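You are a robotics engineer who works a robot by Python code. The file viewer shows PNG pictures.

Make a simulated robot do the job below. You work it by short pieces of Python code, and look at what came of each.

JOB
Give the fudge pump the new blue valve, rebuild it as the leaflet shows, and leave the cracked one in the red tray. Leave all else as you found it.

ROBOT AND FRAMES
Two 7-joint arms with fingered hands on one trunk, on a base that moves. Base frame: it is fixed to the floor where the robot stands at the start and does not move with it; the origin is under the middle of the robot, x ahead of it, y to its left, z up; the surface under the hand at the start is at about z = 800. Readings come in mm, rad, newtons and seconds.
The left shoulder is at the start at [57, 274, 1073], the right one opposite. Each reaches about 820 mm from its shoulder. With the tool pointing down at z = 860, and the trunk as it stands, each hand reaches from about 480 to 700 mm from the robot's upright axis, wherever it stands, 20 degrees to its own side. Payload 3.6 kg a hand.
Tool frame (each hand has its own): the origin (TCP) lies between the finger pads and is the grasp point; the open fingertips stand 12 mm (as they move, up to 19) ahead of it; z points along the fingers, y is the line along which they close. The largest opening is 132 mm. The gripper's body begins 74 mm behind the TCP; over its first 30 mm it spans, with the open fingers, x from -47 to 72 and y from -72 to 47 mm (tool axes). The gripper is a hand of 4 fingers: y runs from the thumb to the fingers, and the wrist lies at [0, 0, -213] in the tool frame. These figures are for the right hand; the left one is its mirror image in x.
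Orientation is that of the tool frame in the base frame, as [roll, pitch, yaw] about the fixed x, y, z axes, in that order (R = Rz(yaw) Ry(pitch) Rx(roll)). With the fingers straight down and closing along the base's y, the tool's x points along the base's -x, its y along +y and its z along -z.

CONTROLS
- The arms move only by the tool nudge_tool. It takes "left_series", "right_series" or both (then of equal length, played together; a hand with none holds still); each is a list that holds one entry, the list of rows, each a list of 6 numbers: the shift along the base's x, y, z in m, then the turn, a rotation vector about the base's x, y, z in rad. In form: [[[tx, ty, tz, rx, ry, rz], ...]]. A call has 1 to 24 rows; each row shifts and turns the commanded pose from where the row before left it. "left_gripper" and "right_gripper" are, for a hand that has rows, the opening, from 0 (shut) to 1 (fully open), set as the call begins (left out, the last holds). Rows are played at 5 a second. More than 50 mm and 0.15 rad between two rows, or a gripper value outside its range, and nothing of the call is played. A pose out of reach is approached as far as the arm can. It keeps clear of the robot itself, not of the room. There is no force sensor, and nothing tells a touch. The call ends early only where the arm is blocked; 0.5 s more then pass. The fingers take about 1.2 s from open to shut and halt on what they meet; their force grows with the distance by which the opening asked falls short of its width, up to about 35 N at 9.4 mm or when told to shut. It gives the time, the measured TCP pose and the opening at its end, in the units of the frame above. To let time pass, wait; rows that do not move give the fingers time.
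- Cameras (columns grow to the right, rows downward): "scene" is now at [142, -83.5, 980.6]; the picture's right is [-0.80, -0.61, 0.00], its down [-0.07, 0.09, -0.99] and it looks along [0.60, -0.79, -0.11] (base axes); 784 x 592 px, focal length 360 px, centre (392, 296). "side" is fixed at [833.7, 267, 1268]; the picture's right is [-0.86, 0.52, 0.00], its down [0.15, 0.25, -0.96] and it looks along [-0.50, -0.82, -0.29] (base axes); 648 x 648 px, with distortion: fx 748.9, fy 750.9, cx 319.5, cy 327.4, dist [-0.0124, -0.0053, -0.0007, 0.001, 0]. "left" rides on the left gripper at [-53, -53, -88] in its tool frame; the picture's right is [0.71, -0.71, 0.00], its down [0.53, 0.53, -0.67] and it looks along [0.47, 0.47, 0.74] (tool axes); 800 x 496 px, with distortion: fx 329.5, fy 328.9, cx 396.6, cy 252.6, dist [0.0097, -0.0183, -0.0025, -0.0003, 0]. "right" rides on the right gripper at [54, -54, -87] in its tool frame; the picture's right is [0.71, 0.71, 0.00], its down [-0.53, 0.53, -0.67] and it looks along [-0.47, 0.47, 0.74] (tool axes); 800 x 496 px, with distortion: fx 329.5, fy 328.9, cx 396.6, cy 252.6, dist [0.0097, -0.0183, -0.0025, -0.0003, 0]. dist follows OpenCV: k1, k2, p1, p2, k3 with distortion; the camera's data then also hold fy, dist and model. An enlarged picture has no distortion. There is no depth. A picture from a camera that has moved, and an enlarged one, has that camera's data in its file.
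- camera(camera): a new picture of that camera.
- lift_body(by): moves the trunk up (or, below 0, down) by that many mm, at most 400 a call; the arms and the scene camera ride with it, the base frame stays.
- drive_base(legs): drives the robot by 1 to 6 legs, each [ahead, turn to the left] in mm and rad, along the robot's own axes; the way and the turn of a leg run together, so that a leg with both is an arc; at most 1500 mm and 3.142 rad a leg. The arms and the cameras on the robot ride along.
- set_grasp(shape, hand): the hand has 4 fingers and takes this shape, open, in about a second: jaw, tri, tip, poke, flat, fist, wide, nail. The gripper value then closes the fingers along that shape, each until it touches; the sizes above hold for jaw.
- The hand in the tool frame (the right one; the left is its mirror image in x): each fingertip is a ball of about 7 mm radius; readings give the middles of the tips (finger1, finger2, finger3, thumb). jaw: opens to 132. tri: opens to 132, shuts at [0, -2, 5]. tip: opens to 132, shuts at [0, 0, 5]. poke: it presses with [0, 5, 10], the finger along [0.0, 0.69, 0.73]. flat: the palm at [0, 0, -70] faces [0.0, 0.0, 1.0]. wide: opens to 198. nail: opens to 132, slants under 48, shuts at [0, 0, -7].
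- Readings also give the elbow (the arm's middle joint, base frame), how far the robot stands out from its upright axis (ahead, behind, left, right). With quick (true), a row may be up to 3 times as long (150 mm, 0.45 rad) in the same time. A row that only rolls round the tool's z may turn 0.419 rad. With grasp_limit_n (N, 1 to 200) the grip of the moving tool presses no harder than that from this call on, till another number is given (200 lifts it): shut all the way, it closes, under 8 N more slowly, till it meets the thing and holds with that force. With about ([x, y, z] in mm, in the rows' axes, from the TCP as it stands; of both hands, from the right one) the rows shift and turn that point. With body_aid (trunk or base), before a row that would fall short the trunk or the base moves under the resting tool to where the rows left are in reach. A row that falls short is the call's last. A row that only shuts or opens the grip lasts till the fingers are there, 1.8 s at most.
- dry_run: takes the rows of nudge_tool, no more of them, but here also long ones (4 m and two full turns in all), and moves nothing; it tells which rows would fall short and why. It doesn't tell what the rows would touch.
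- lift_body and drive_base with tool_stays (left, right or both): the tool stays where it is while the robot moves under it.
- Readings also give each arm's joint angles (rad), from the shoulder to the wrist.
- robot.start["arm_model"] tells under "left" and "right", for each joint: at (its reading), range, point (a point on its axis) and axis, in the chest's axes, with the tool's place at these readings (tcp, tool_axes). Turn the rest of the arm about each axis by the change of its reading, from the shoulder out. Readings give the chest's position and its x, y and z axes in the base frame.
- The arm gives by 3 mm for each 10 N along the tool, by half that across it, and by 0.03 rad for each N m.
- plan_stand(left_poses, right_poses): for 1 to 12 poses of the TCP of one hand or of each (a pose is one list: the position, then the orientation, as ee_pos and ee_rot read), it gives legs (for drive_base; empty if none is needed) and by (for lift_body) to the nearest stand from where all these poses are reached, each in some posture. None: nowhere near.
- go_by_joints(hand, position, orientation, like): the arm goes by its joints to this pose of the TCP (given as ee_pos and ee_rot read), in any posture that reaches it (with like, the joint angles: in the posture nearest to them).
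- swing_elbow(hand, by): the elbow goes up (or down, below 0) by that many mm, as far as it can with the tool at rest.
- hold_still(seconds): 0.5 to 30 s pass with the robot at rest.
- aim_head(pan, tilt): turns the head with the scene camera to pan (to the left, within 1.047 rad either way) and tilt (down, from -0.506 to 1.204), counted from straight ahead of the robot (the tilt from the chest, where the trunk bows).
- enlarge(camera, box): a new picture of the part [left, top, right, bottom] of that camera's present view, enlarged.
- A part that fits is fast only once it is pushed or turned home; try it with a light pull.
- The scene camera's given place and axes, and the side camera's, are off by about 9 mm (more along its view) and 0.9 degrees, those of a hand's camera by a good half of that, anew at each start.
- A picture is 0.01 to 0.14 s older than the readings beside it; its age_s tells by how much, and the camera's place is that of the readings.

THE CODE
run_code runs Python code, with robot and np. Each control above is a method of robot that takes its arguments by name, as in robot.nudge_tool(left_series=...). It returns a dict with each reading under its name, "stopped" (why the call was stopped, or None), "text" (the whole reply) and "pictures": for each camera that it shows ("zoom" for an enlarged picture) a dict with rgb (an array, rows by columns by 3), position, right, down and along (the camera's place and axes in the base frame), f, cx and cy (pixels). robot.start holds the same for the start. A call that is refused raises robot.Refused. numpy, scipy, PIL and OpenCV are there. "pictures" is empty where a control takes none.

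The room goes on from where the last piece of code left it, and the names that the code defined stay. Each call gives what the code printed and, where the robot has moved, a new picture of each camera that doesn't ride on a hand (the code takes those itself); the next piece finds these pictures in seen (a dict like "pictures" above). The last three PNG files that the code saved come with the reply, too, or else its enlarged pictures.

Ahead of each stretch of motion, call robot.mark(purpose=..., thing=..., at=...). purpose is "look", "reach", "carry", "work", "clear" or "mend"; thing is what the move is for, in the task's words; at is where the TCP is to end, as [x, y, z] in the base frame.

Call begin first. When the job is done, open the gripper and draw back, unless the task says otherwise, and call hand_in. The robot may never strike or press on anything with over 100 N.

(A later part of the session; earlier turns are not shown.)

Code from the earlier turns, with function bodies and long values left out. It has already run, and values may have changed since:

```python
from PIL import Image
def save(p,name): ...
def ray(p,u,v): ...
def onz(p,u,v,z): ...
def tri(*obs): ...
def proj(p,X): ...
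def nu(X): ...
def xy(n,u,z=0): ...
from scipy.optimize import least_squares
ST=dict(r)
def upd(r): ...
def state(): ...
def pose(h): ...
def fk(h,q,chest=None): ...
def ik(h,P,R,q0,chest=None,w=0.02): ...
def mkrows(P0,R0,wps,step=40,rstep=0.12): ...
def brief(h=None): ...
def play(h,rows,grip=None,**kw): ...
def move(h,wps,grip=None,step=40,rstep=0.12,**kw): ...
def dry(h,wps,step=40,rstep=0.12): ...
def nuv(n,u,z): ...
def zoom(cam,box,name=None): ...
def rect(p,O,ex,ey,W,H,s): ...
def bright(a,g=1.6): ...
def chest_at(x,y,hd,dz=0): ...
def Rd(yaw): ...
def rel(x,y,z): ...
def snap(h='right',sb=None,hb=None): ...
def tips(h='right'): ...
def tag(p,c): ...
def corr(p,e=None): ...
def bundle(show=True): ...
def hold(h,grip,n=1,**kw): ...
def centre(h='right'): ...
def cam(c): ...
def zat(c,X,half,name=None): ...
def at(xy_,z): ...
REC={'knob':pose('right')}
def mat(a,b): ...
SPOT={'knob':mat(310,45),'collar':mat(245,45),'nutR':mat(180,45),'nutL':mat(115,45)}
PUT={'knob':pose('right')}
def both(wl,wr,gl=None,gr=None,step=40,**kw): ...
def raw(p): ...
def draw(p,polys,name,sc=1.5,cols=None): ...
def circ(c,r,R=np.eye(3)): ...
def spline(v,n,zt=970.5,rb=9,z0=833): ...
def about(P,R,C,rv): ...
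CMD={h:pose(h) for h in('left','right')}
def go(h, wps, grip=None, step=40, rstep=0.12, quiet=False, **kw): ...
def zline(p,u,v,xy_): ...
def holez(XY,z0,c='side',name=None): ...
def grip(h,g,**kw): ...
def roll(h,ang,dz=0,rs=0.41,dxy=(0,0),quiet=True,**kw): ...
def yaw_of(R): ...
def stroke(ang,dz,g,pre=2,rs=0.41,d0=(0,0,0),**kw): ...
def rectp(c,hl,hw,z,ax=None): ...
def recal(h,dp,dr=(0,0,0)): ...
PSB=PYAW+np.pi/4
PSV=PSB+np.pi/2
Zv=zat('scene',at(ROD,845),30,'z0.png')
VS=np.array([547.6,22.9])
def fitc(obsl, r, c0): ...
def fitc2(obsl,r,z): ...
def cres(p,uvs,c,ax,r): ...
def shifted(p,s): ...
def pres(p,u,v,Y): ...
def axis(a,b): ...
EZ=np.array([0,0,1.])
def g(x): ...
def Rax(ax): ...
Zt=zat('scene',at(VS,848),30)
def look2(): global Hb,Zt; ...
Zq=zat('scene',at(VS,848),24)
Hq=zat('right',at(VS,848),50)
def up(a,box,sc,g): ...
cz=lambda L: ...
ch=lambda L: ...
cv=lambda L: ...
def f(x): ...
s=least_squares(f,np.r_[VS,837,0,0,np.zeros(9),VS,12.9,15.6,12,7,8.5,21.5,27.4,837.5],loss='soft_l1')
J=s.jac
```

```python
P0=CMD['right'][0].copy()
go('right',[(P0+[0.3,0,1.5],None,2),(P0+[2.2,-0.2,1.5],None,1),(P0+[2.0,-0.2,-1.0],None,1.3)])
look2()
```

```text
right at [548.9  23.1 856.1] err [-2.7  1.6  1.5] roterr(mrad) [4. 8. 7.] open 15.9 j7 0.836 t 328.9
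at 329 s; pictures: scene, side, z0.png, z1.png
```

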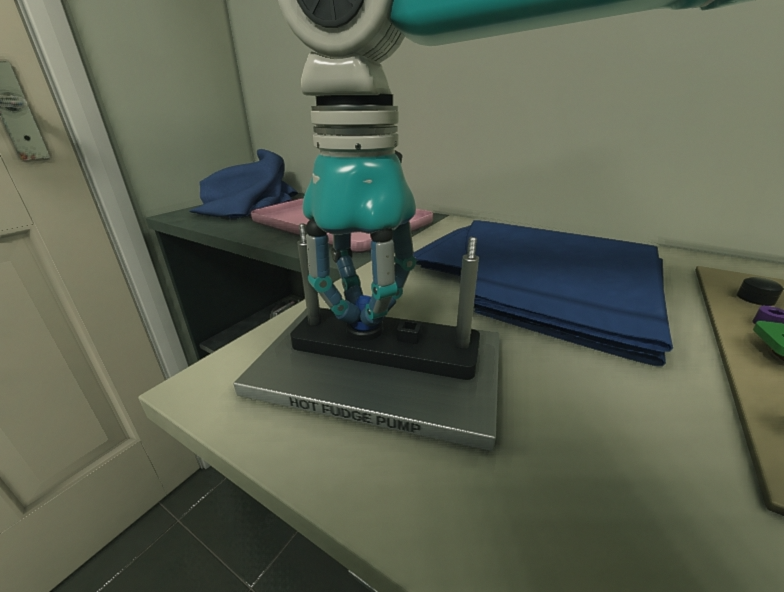

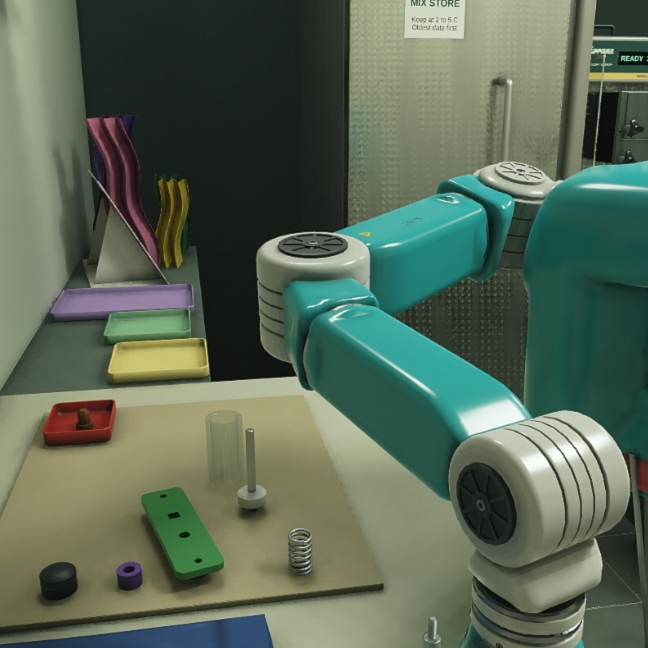

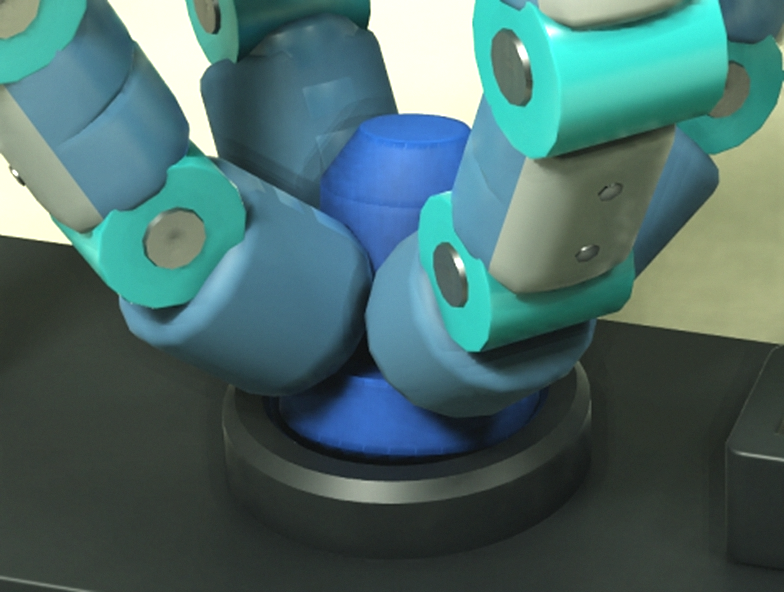

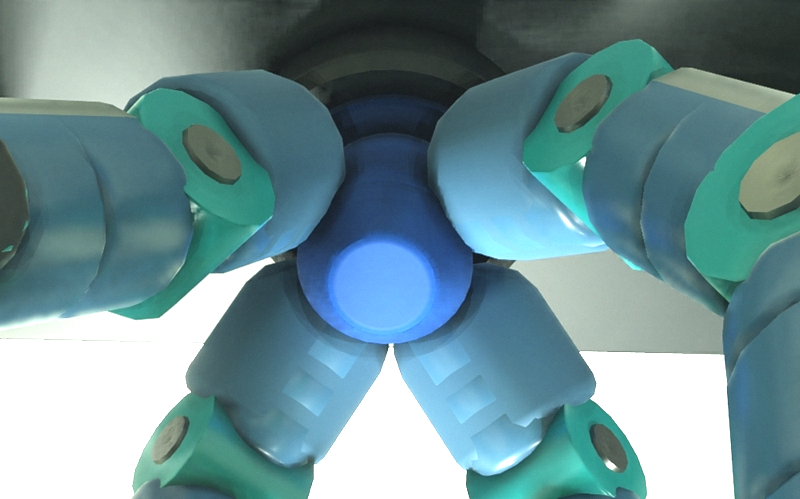

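```python
print(CMD)
print(REC); print(SPOT); print(PUT)
look2()
```

```text
{'left': (array([ 479.9,  301.8, 1072. ]), array([[-0.99,  0.14, -0.01],
       [ 0.14,  0.99, -0.02],
       [ 0.01, -0.02, -1.  ]])), 'right': (array([551.6,  21.5, 854.6]), array([[ 0.65, -0.76, -0.  ],
       [-0.76, -0.65, -0.  ],
       [ 0.  ,  0.  , -1.  ]]))}
{'knob': (array([547.7,  23.2, 966.4]), array([[-0.9 , -0.45, -0.  ],
       [-0.45,  0.9 ,  0.  ],
       [ 0.  ,  0.  , -1.  ]])), 'spout': (array([514.61, -13.78, 971.4 ]), array([[-0.99,  0.14, -0.  ],
       [ 0.14,  0.99, -0.01],
       [ 0.  , -0.01, -1.  ]])), 'spout_up': (array([ 514.5,  -13.2, 1085.3]), array([[-0.99,  0.14, -0.01],
       [ 0.14,  0.99, -0.02],
       [ 0.01, -0.02, -1.  ]])), 'collar': (array([550.1,  21.4, 936.5]), array([[-0.92, -0.4 ,  0.  ],
       [-0.4 ,  0.92,  0.01],
       [-0.  ,  0.  , -1.  ]])), 'nutR': (array([539.1, -64.2, 934.1]), array([[-0.96, -0.29,  0.  ],
       [-0.29,  0.96, -0.  ],
       [-0.  , -0.  , -1.  ]])), 'bridge': (array([546.02,  -6.44, 919.3 ]), array([[-0.76, -0.65, -0.  ],
       [-0.65,  0.76,  0.  ],
       [ 0.  ,  0.  , -1.  ]])), 'cyl': (array([547.8,  22.9, 909.5]), array([[-0.76, -0.65, -0.  ],
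       [-0.65,  0.76,  0.  ],
       [ 0.  ,  0.  , -1.  ]])), 'piston': (array([547.4,  22.6, 950. ]), array([[-0.76, -0.65, -0.  ],
       [-0.65,  0.76,  0.  ],
       [ 0.  ,  0.  , -1.  ]])), 'spring': (array([547.8,  22.9, 873. ]), array([[ 0.65, -0.76, -0.  ],
       [-0.76, -0.65, -0.  ],
       [ 0.  ,  0.  , -1.  ]])), 'valve': (array([547.6,  22.9, 854. ]), array([[ 0.65, -0.76, -0.  ],
       [-0.76, -0.65, -0.  ],
       [ 0.  ,  0.  , -1.  ]]))}
{'knob': array([ 721.53, -398.01]), 'collar': array([ 660.82, -374.74]), 'nutR': array([ 600.11, -351.47]), 'nutL': array([ 590., -476.]), 'cyl': array([ 490., -525.]), 'piston': array([ 500., -435.]), 'spring': array([ 508., -305.])}
{'knob': (array([ 722.1, -400.5,  821.2]), array([[-0.9 , -0.45,  0.  ],
       [-0.45,  0.9 , -0.  ],
       [-0.  , -0.  , -1.  ]])), 'collar': (array([ 662.2, -375.2,  821.7]), array([[-0.92, -0.4 , -0.  ],
       [-0.4 ,  0.92,  0.01],
       [-0.  ,  0.01, -1.  ]])), 'nutR': (array([ 601.9, -352.5,  821.2]), array([[ 0.95,  0.3 , -0.  ],
       [ 0.3 , -0.95, -0.  ],
       [-0.  ,  0.  , -1.  ]])), 'nutL': (array([ 588.5, -476.4,  823.3]), array([[ 0.13, -0.99, -0.01],
       [-0.99, -0.13,  0.  ],
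       [-0.  ,  0.01, -1.  ]])), 'bridge': (array([ 593.3, -422.3,  830.8]), array([[-0.77, -0.64, -0.  ],
       [-0.64,  0.77,  0.  ],
       [ 0.  ,  0.  , -1.  ]])), 'cyl': (array([ 490. , -525. ,  884.8]), array([[-0.76, -0.65, -0.  ],
       [-0.65,  0.76,  0.  ],
       [ 0.  ,  0.  , -1.  ]])), 'piston': (array([ 500. , -435. ,  888.8]), array([[-0.76, -0.65, -0.  ],
       [-0.65,  0.76,  0.  ],
       [ 0.  ,  0.  , -1.  ]])), 'spring': (array([ 508., -305.,  842.]), array([[ 0.65, -0.76, -0.  ],
       [-0.76, -0.65, -0.  ],
       [ 0.  ,  0.  , -1.  ]]))}
at 329 s; pictures: z0.png, z1.png
```

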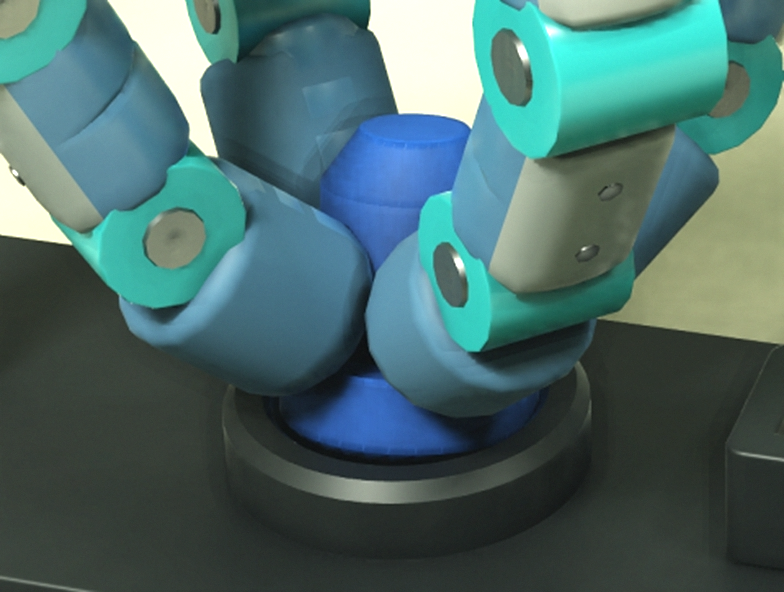

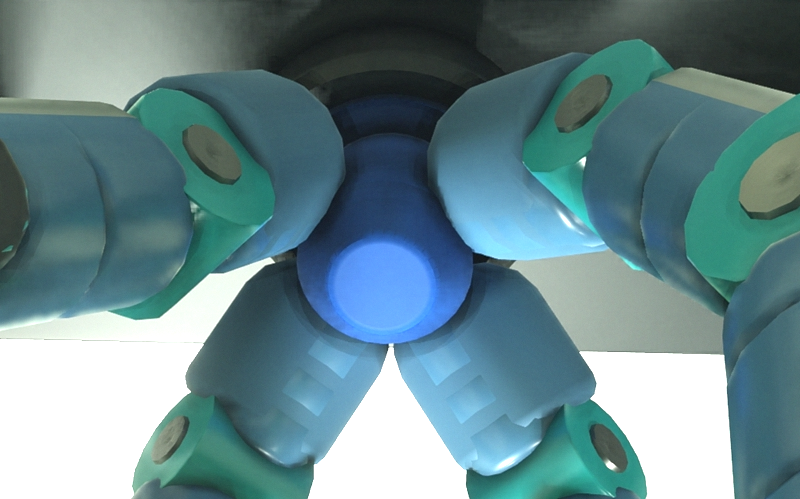

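```python
robot.mark(purpose="clear",thing="new blue valve",at=[549,22.5,856])
go('right',[(np.array([550.3,22.0,855.3]),None)],grip=0.25)
hold('right',0.25,n=1)
look2()
```

```text
right at [549.   23.6 855.8] err [-1.3  1.6  0.5] roterr(mrad) [4. 5. 6.] open 20.1 j7 0.84 t 329.6
right pos [549.3, 23.0, 855.3] rot [3.14, 0.006, -0.861] open 33.6 q [1.511, 0.3, -1.36, 1.365, -1.644, 1.459, 0.84]
 tips [[23.0, -0.4, 5.5], [-0.5, 22.6, 5.1], [-23.3, -0.6, 4.6], [0.4, -23.1, 4.7]] centre [549.4  23.3 855.3]
at 330 s; pictures: scene, side, z0.png, z1.png
```

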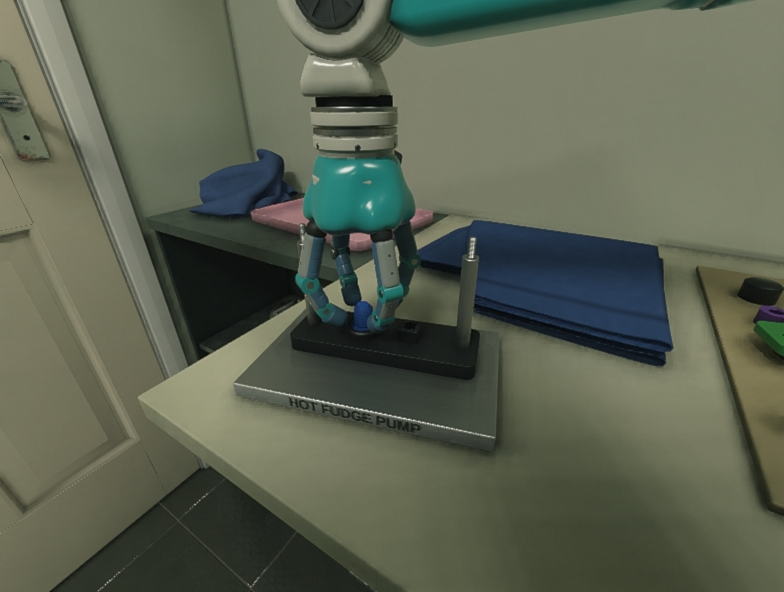

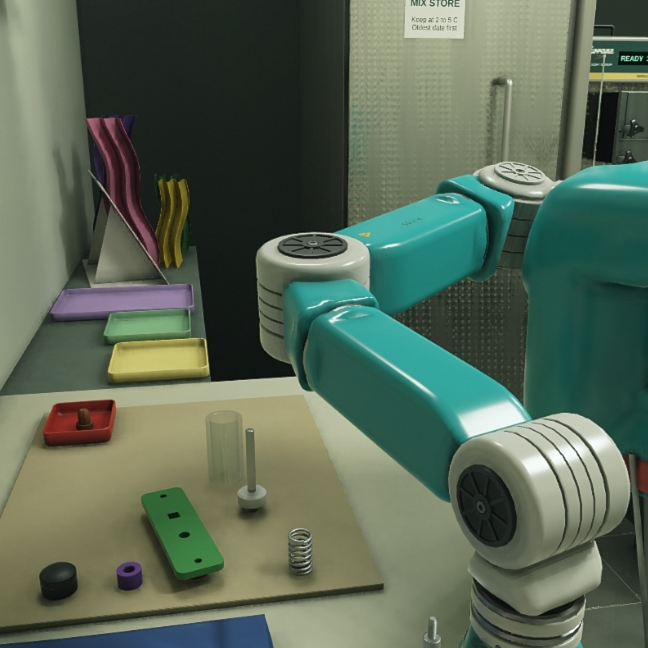

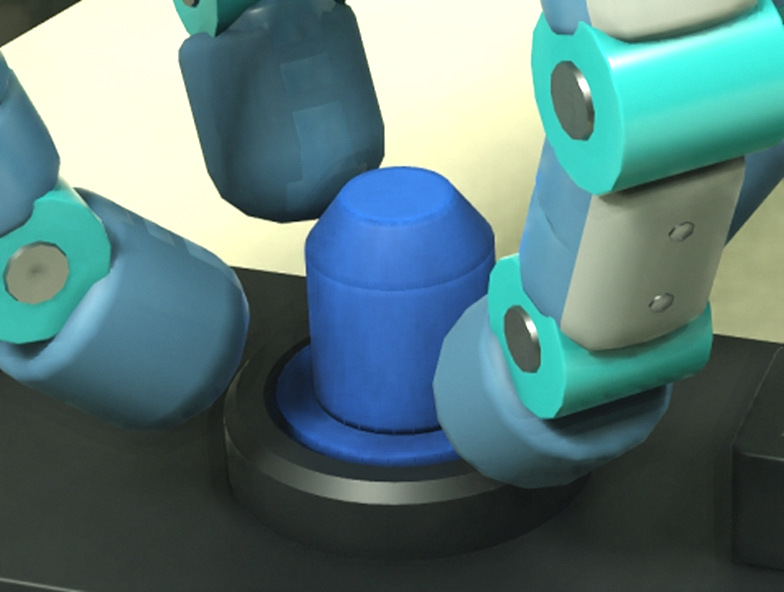

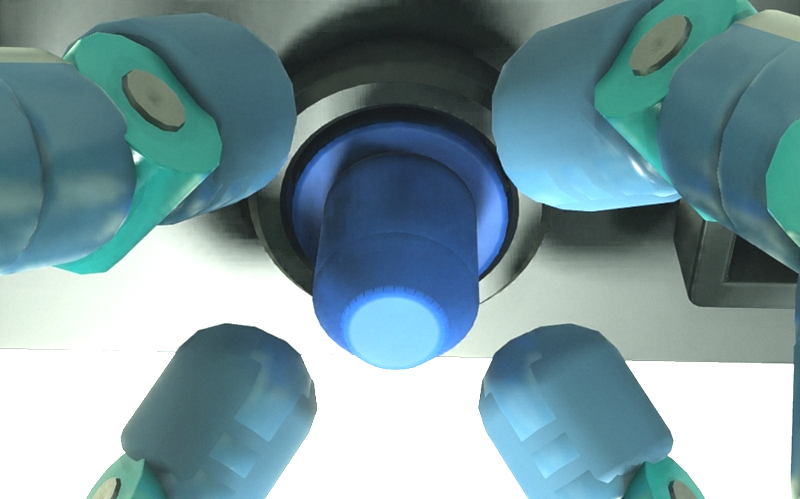

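```python
print(zline(Zt,400,194,VS))
print(np.asarray(Zv['rgb']).shape, Zv['f'],Zt['f'])
a=bright(np.asarray(Zv['rgb']),1.7)
Image.fromarray(a).save('z0.png')
for z in (837.7,858.9): print(proj(Zv,at(VS,z)),proj(Zt,at(VS,z)))
Zs=zat('side',at(SPOT['spring'],828),45,'z1.png')
save(Zs,'z1.png')
```

```text
(858.57, array([ 0.16, -0.55]))
(592, 784, 3) 3523.5 3547.4
[400.21 366.48] [404.21 393.48]
[389.53 166.92] [393.38 191.07]
at 330 s; pictures: z0.png, z1.png
```

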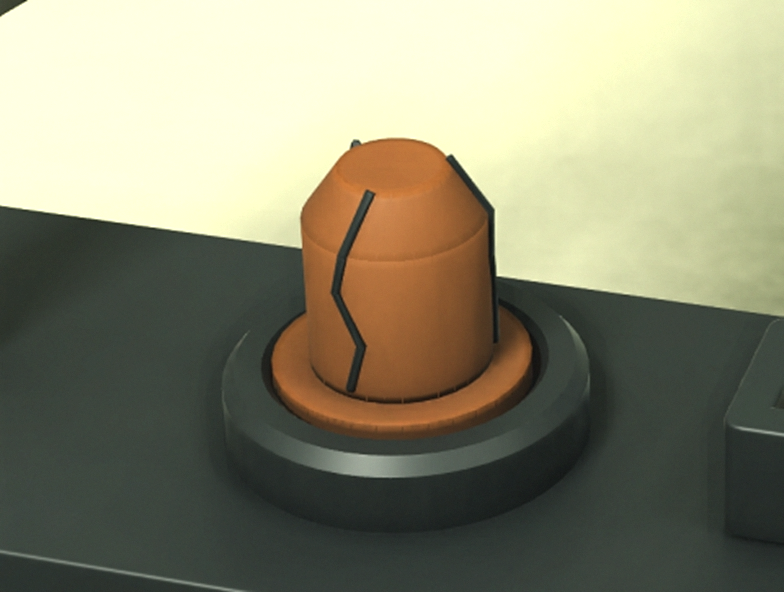

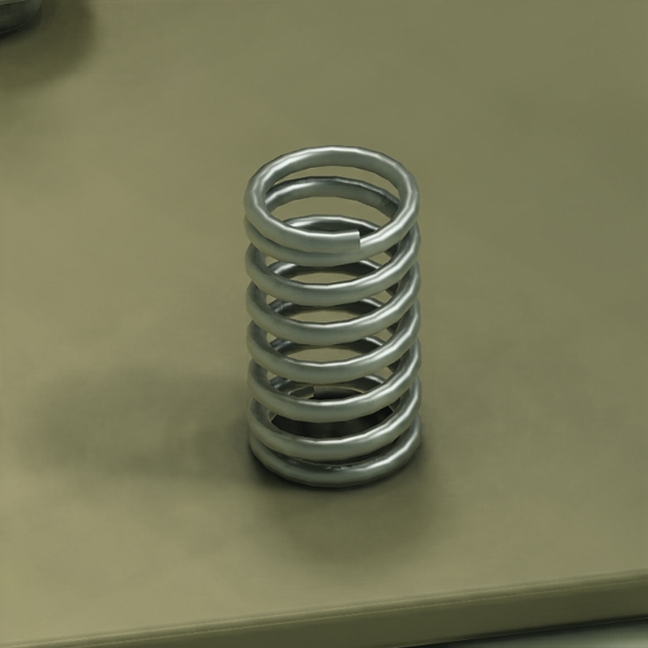

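```python
print(onz(Zs,332,197,846))
```

```text
[ 506.   -307.72  846.  ]
at 330 s; pictures: none, as the robot has not moved
```

```python
SP=np.array([507.2,-306.5])
robot.mark(purpose="reach",thing="spring",at=[507.2,-306.5,842])
CMD['right']=(np.array([550.3,22.0,855.3]),Rd(PSV))
go('right',[(at(VS,885),None,30),(at(VS+[0,-3],945),None),(np.array([543,-25,965]),None),(np.array([528,-130,965]),None),(np.array([512,-255,925]),None),(np.array([507.5,-302,895]),None),(at(SP,872),None,25)],grip=0.32,step=45)
Hs=zat('right',at(SP,835),90);Zs=zat('side',at(SP,845),55)
draw(Hs,[circ(at(SP,846),11.3),circ(at(SP,808),11.3)],'z0.png',1)
draw(Zs,[circ(at(SP,846),11.3),circ(at(SP,808),11.3),[pose('right')[0]]],'z1.png',1)
```

```text
right at [ 506.7 -304.3  872.6] err [-0.5  2.2  0.6] roterr(mrad) [4. 6. 5.] open 43.5 j7 0.672 t 333.3
at 333 s; pictures: scene, side, z0.png, z1.png
```

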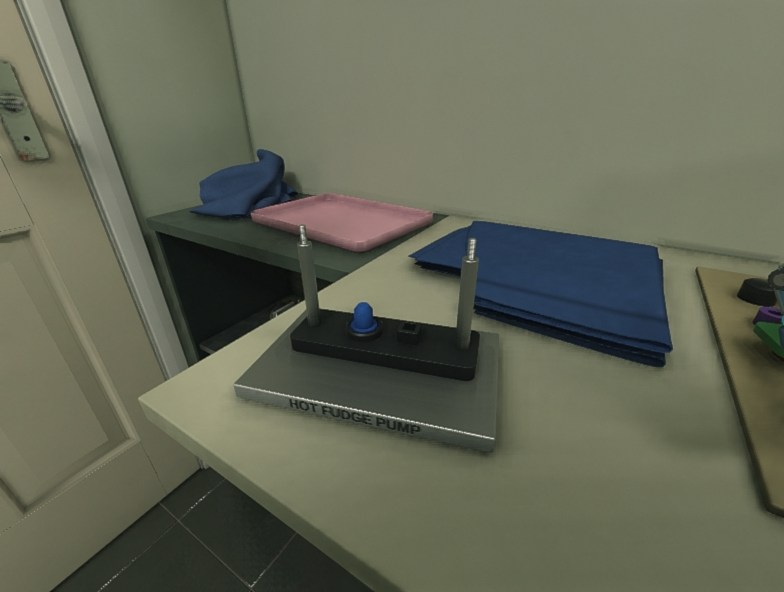

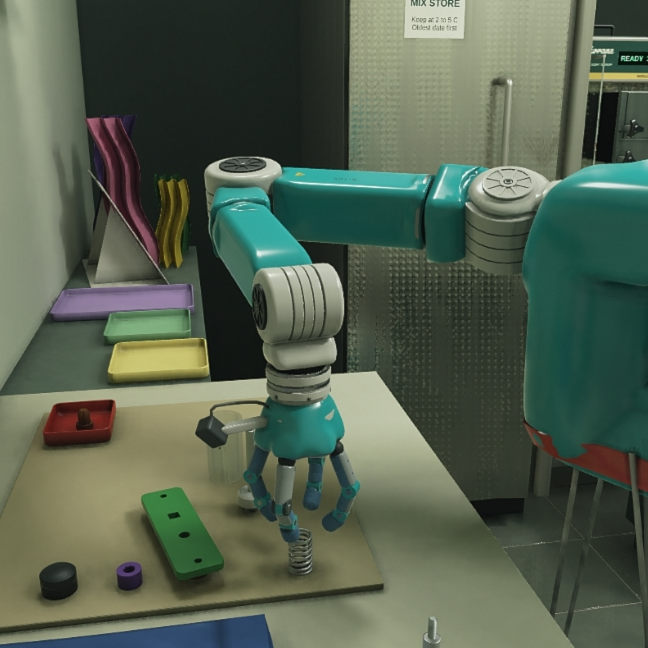

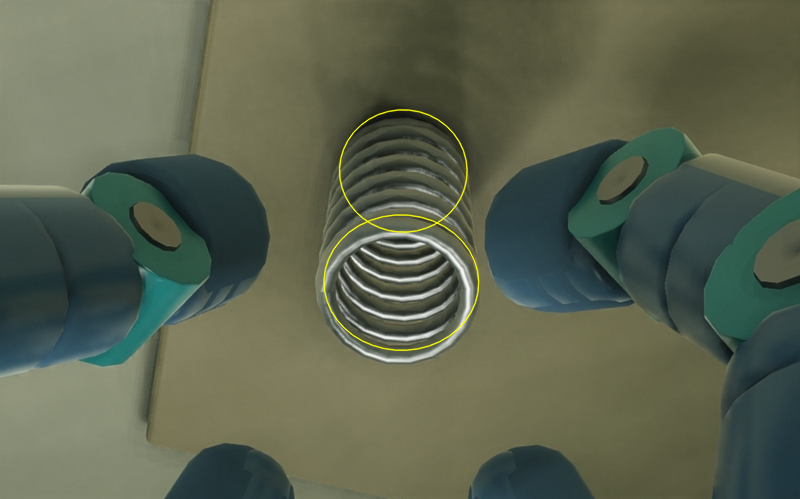

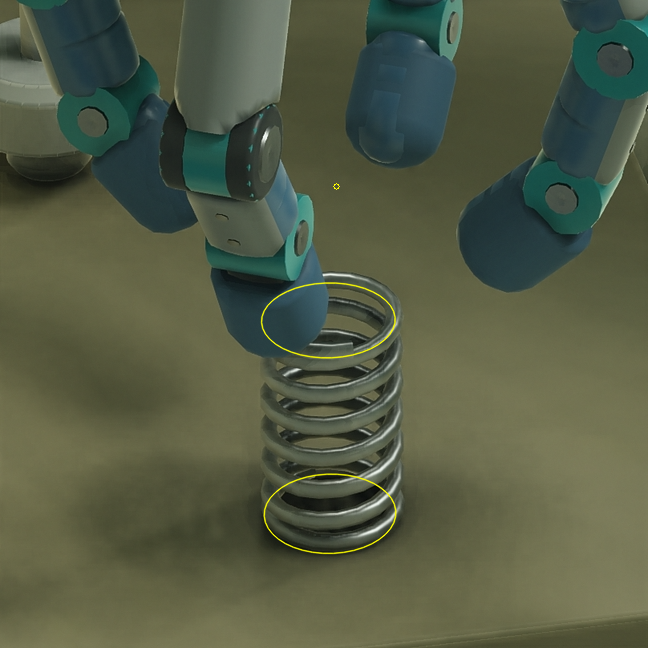

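```python
go('right',[(np.array([507.9,-307.2,842]),None,16)])
hold('right',0.0,grasp_limit_n=8)
Hs=zat('right',at(SP,835),90);Zs=zat('side',at(SP,835),55)
save(Hs,'z0.png');save(Zs,'z1.png')
```

```text
right at [ 507.7 -304.9  844.2] err [-0.2  2.3  2.2] roterr(mrad) [4. 6. 3.] open 43.5 j7 0.672 t 334.2
right pos [507.7, -305.0, 844.7] rot [3.141, 0.006, -0.863] open 18.6 q [1.1, 1.335, -1.264, 2.269, -1.738, 1.346, 0.672]
 tips [[17.1, 0.3, 5.5], [0.1, 19.0, 6.0], [-17.2, -0.3, 4.2], [0.2, -14.0, 5.2]] centre [ 505.8 -306.6  844.7]
at 336 s; pictures: scene, side, z0.png, z1.png
```

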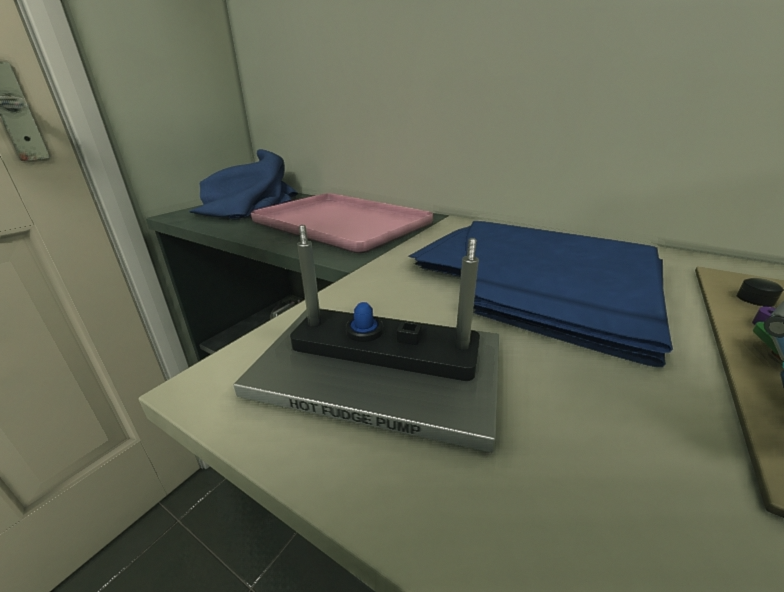

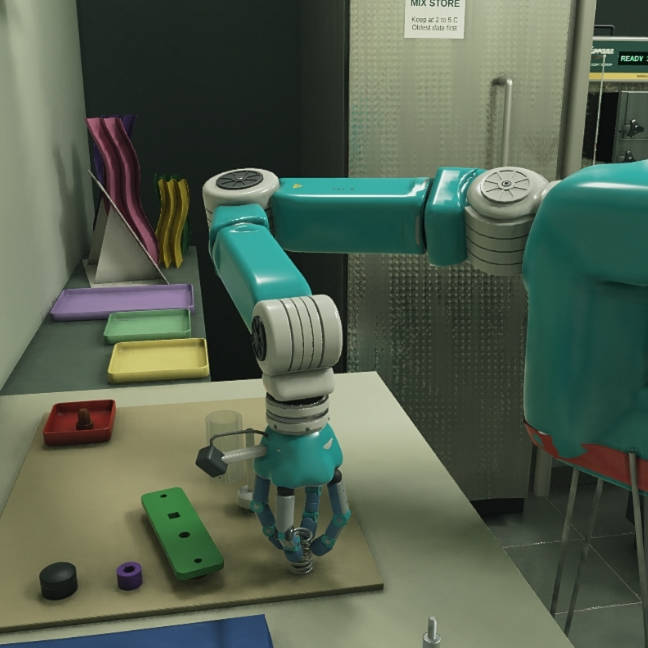

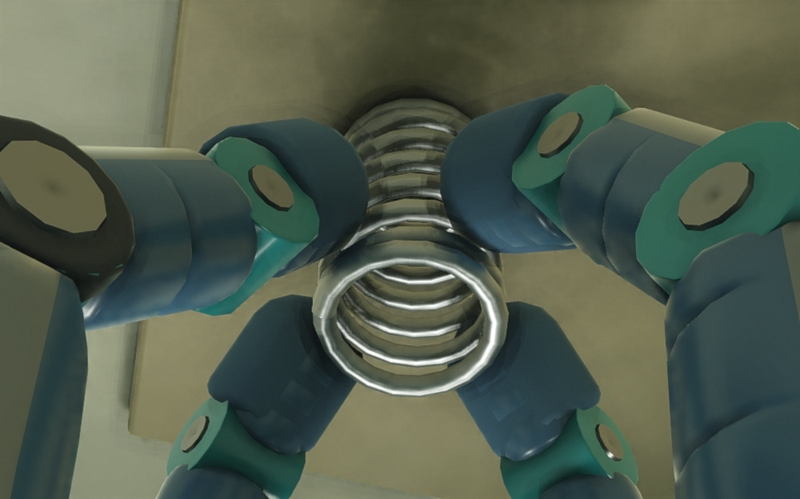

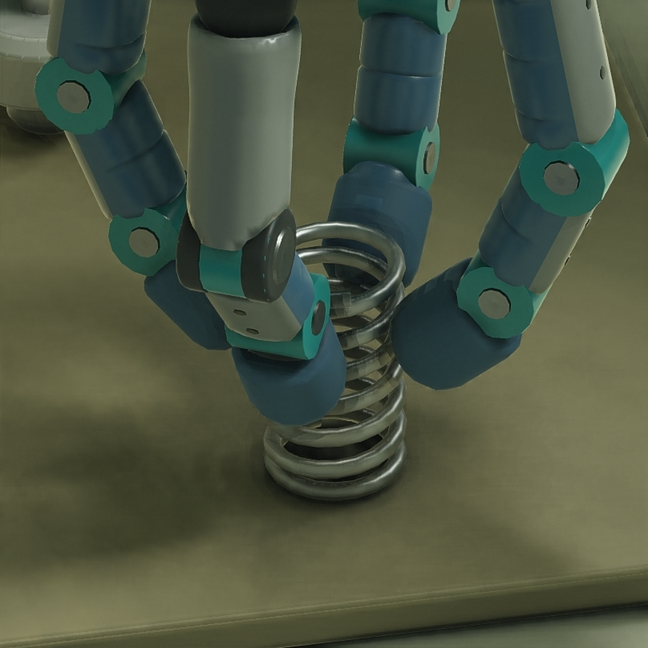

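```python
robot.mark(purpose="carry",thing="spring",at=[548.5,23.5,876])
go('right',[(np.array([507.9,-307.2,862]),None,20),(np.array([509,-285,915]),None),(np.array([520,-170,975]),None),(np.array([538,-30,980]),None),(np.array([548,15,965]),None),(np.array([549.2,22.5,935]),None,30),(np.array([549.2,22.5,899]),None,20)],step=45)
print(centre())
Zt=zat('scene',at(VS,868),40);Hb=zat('right',at(VS,868),80)
P,_=pose('right')
draw(Zt,[circ(at(VS,861.5),11.3),circ(at(VS,858.6),5)],'z0.png',1)
draw(Hb,[circ(at(VS,861.5),11.3),circ(at(VS,858.6),5)],'z1.png',1)
```

```text
right at [548.4  23.1 898.9] err [-0.8  0.6 -0.1] roterr(mrad) [4. 4. 4.] open 19.5 j7 0.853 t 339.3
[547.   21.8 898.9]
at 339 s; pictures: scene, side, z0.png, z1.png
```

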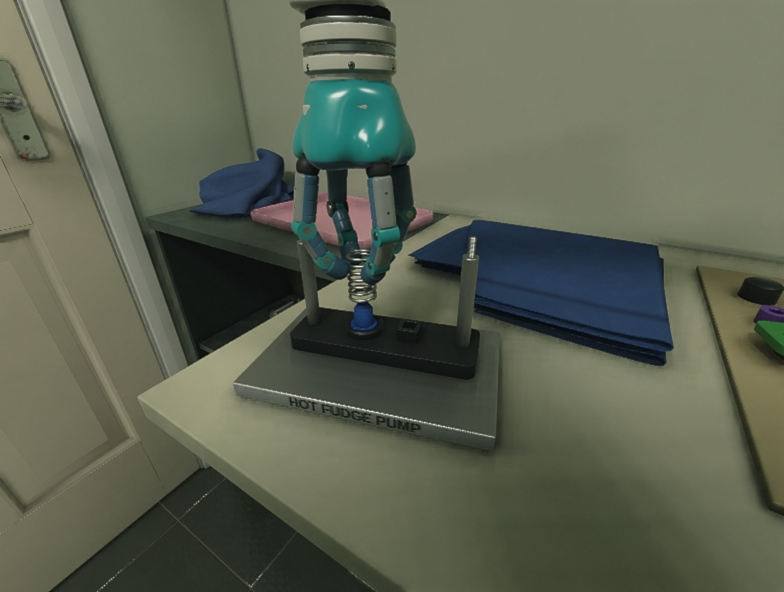

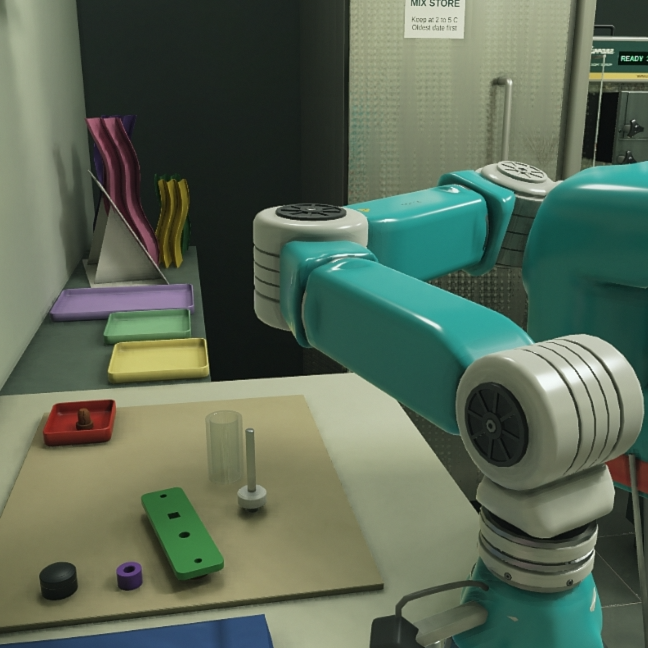

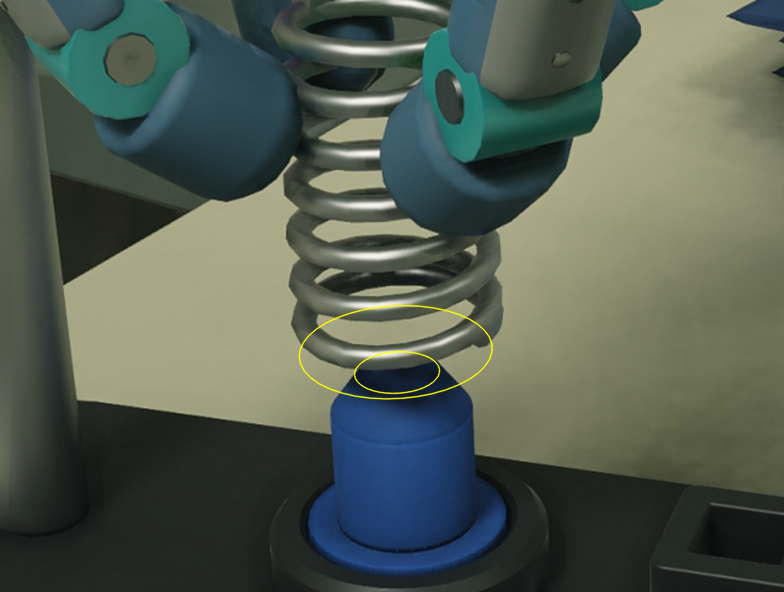

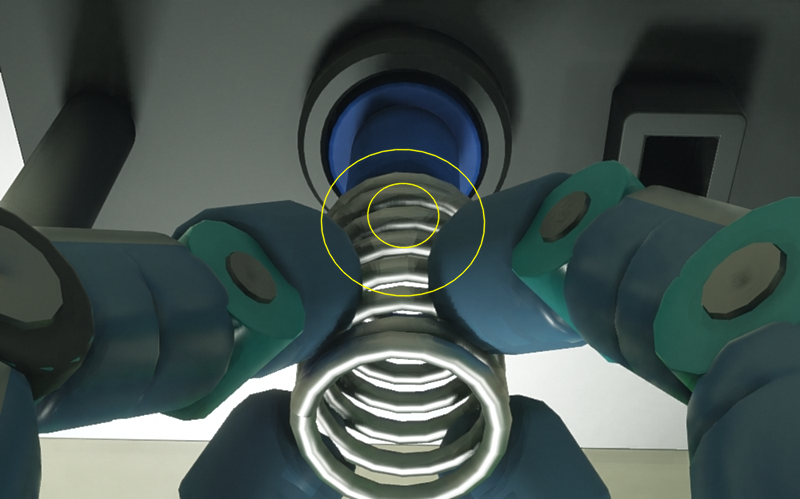

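```python
from scipy.optimize import least_squares
def fitc(obs,r,x0,fixz=None):
    # obs: list of (pic,[(u,v)...]); horizontal circle radius r
    def res(x):
        c=np.r_[x[:2],fixz] if fixz is not None else x
        out=[]
        for p,pts in obs:
            uv=np.array([proj(p,c+r*np.array([np.cos(t),np.sin(t),0])) for t in np.linspace(0,2*np.pi,721)])
            for q in pts: out.append(np.min(np.linalg.norm(uv-np.array(q),axis=1)))
        return out
    s=least_squares(res,np.array(x0[:2] if fixz is not None else x0,float),diff_step=1e-4)
    return s.x.round(2),np.round(s.fun,1)
print('top',fitc([(Hb,[(302,425),(400,346),(499,420),(330,370),(470,370)])],11.3,[547,22,900]))
print('top before',fitc([(Hs,[(322,322),(410,262),(499,325),(410,387)])],11.3,[506,-306,846]))
print('bot',fitc([(Zt,[(301,318),(390,359),(494,308),(340,353),(450,347)]),(Hb,[(403,181),(350,201),(455,200)])],11.3,[547,22,866]))
Zu=zat('scene',at(VS,880),50)
draw(Zu,[circ(at(VS,861.5),11.3),circ(at(VS,900),11.3)],'z0.png',1)
```

```text
top (array([542.22,  23.01, 898.19]), array([0.9, 0.8, 0.6, 0.8, 0.2]))
top before (array([ 498.89, -307.19,  841.14]), array([2.9, 3.1, 2.3, 3.4]))
bot (array([545.96,  22.12, 867.7 ]), array([3.3, 0.8, 0.5, 0.7, 1.1, 1.4, 1.3, 4.3]))
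at 339 s; pictures: z0.png
```

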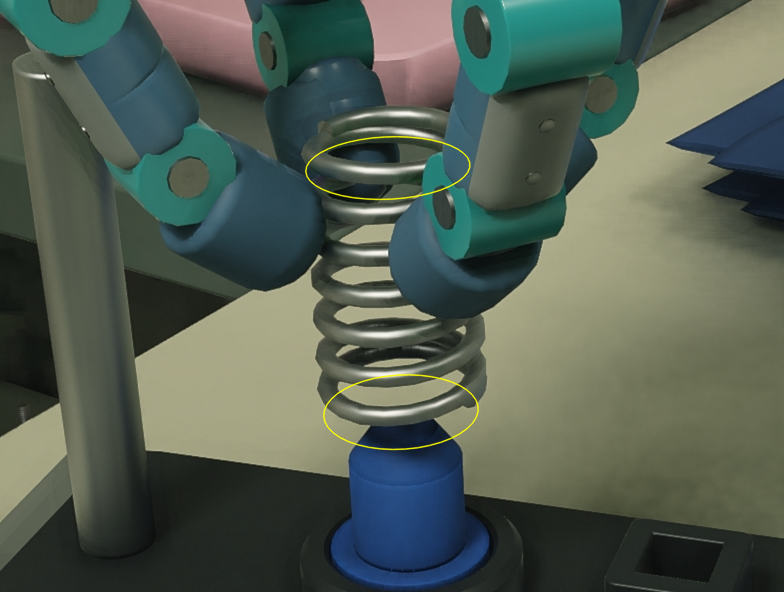

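```python
go('right',[(np.array([550.5,22.8,892]),None,8),(np.array([550.5,22.8,874.0]),None,7)])
print(centre())
Zt=zat('scene',at(VS,856),38);Hb=zat('right',at(VS,856),80)
draw(Zt,[circ(at(VS,840),11.3),circ(at(VS,877),11.3)],'z0.png',1)
draw(Hb,[circ(at(VS,840),11.3),circ(at(VS,877),11.3)],'z1.png',1)
```

```text
right at [550.4  24.3 875.3] err [-0.1  1.5  1.3] roterr(mrad) [4. 4. 4.] open 19.8 j7 0.841 t 340.5
[548.5  23.6 875.3]
at 340 s; pictures: scene, side, z0.png, z1.png
```

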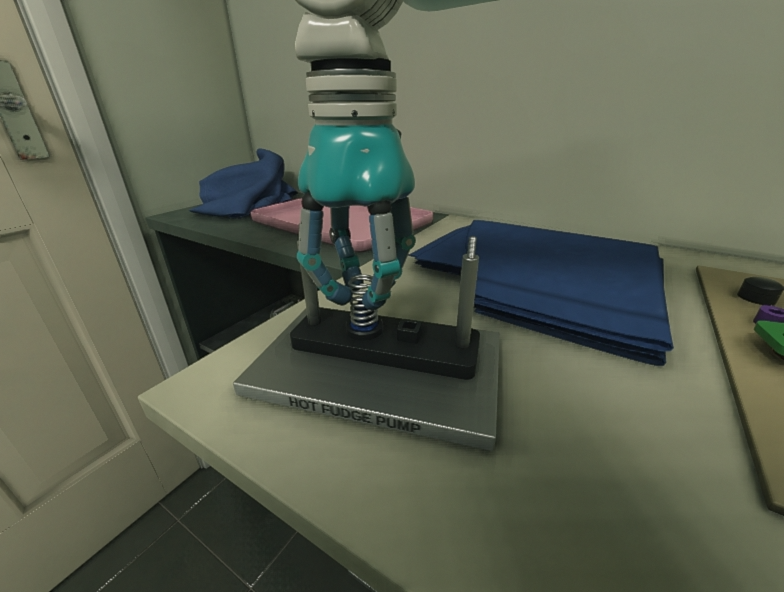

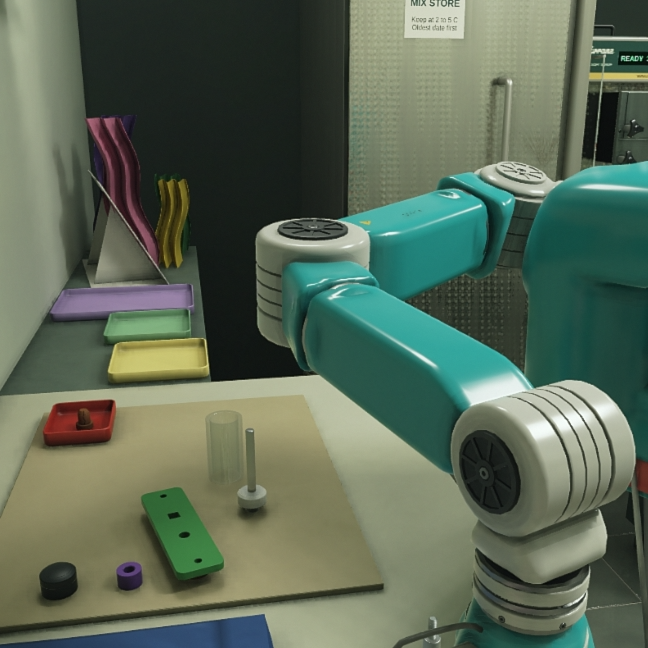

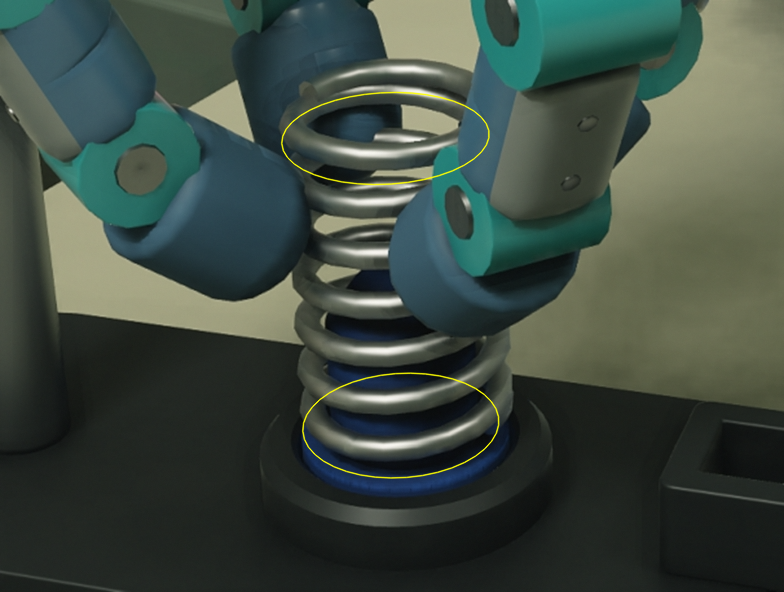

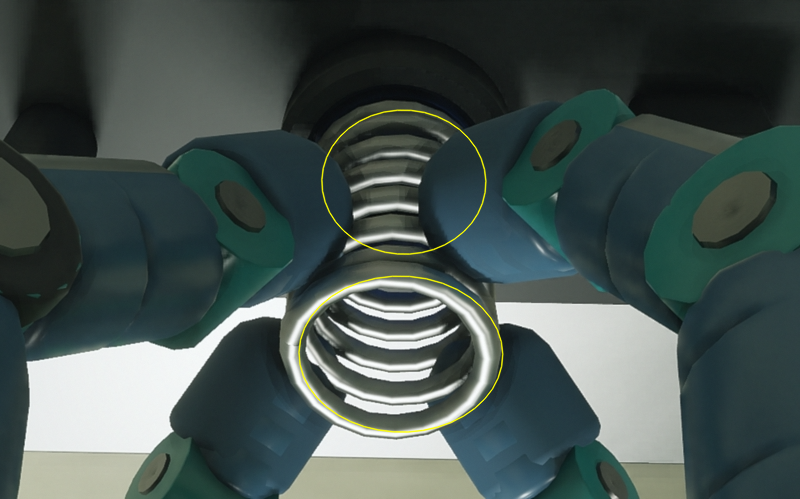

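```python
go('right',[(np.array([549.7,22.4,871.6]),None)])
robot.mark(purpose="clear",thing="spring",at=[549,22,950])
go('right',[(np.array([549.5,22.4,871.7]),None),(np.array([549.3,22.4,871.8]),None),(np.array([549.1,22.4,872]),None),(np.array([549,22.4,900]),None,14)],grip=0.3)
Zt=zat('scene',at(VS,856),38);Hb=zat('right',at(VS,856),80)
draw(Zt,[circ(at(VS,840),11.3),circ(at(VS,877),11.3)],'z0.png',1)
draw(Hb,[circ(at(VS,840),11.3),circ(at(VS,877),11.3)],'z1.png',1)
Zs=zat('side',np.array([498.5,-435,858]),60)
draw(Zs,[circ([498.5,-435,907.5],5),circ([498.5,-435,831],16.75)],'z2.png',1)
```

```text
right at [549.3  23.  872.9] err [-0.4  0.6  1.3] roterr(mrad) [5. 3. 4.] open 19.9 j7 0.846 t 341.5
right at [547.9  23.6 901.3] err [-1.1  1.2  1.3] roterr(mrad) [4. 4. 4.] open 40.2 j7 0.853 t 344.2
at 344 s; pictures: scene, side, z0.png, z1.png, z2.png
```

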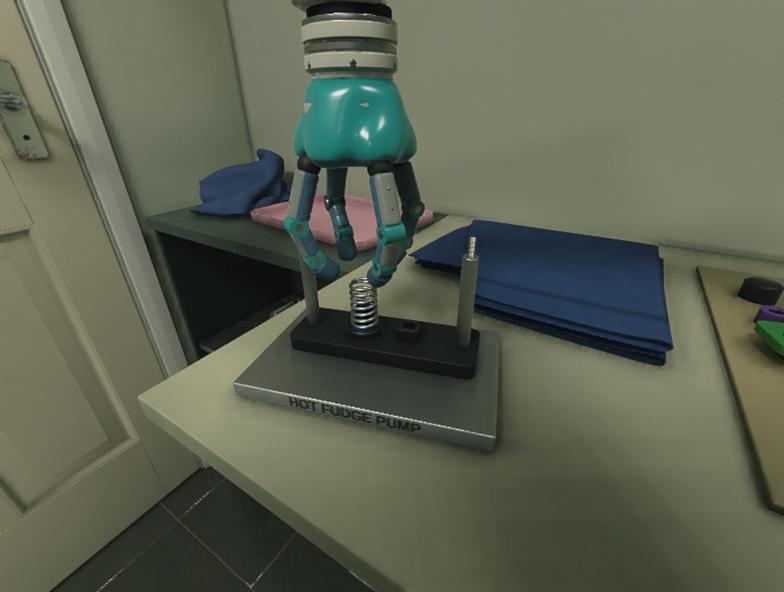

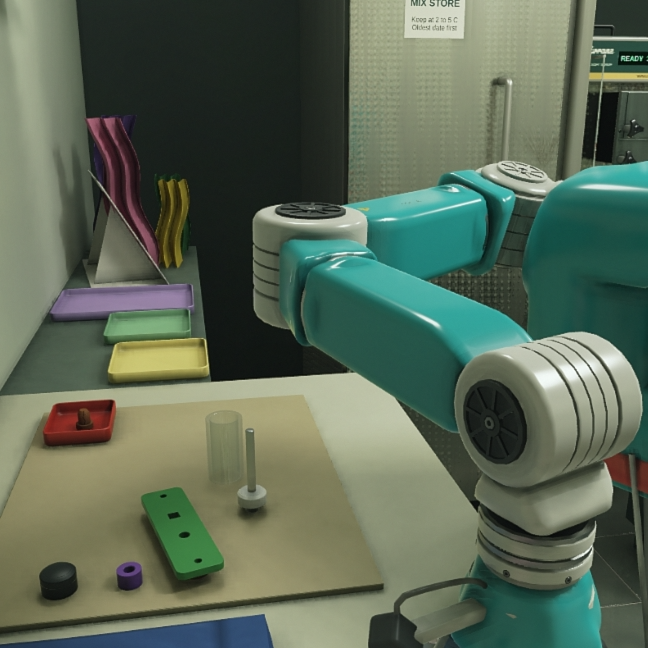

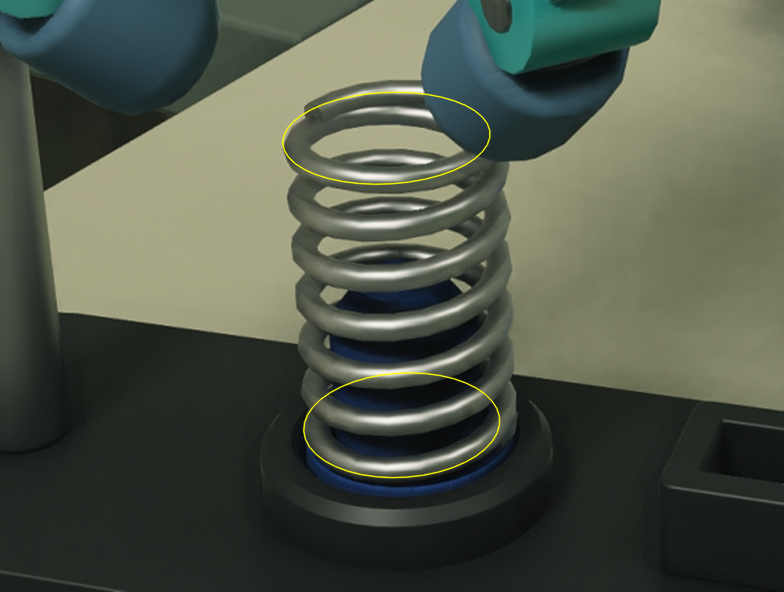

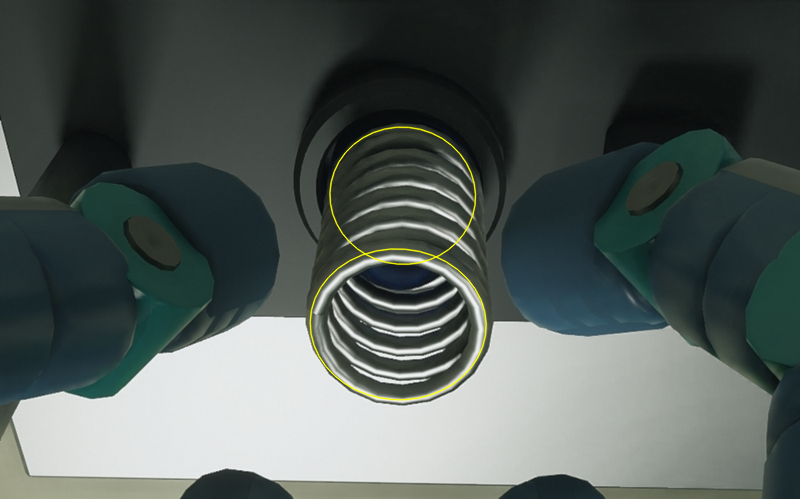

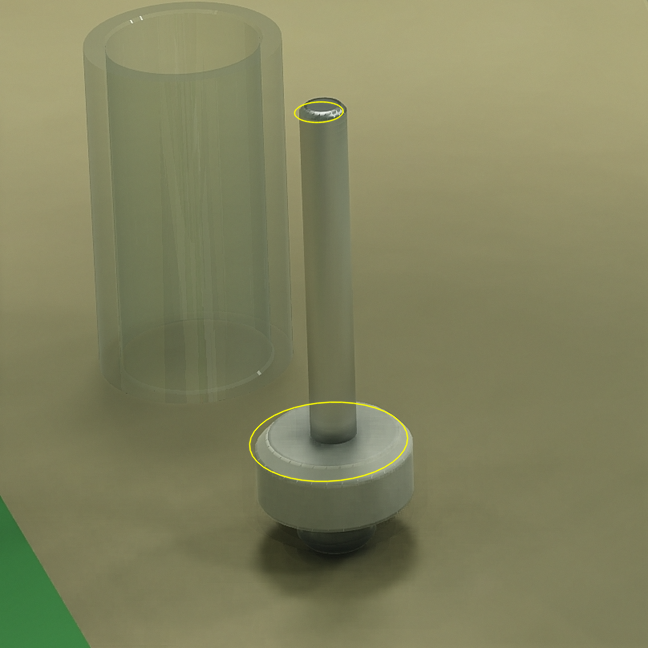

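```python
PP=np.array([498.0,-435.3])
robot.mark(purpose="reach",thing="piston",at=[498,-435.3,889])
go('right',[(np.array([548,20,946]),None),(np.array([543,-15,965]),Rd(PSV-0.12)),(np.array([503,-395,965]),Rd(PSB+0.12),35),(np.array([498.5,-432,952]),Rd(PSB)),(np.array([498.4,-436.5,928]),None,25)],grip=0.24,step=45,rstep=0.13)
Hs=zat('right',at(PP,870),100);Zs=zat('side',at(PP,880),65)
draw(Hs,[circ(at(PP,907.5),5),circ(at(PP,830),16.75)],'z0.png',1)
draw(Zs,[circ(at(PP,907.5),5),circ(at(PP,830),16.75),[pose('right')[0]]],'z1.png',1)
print(centre())
```

```text
right at [ 497.8 -435.8  927.6] err [-0.6  0.7 -0.4] roterr(mrad) [ 7. -2.  2.] open 30.8 j7 1.758 t 348.5
[ 497.3 -436.4  927.6]
at 349 s; pictures: scene, side, z0.png, z1.png
```

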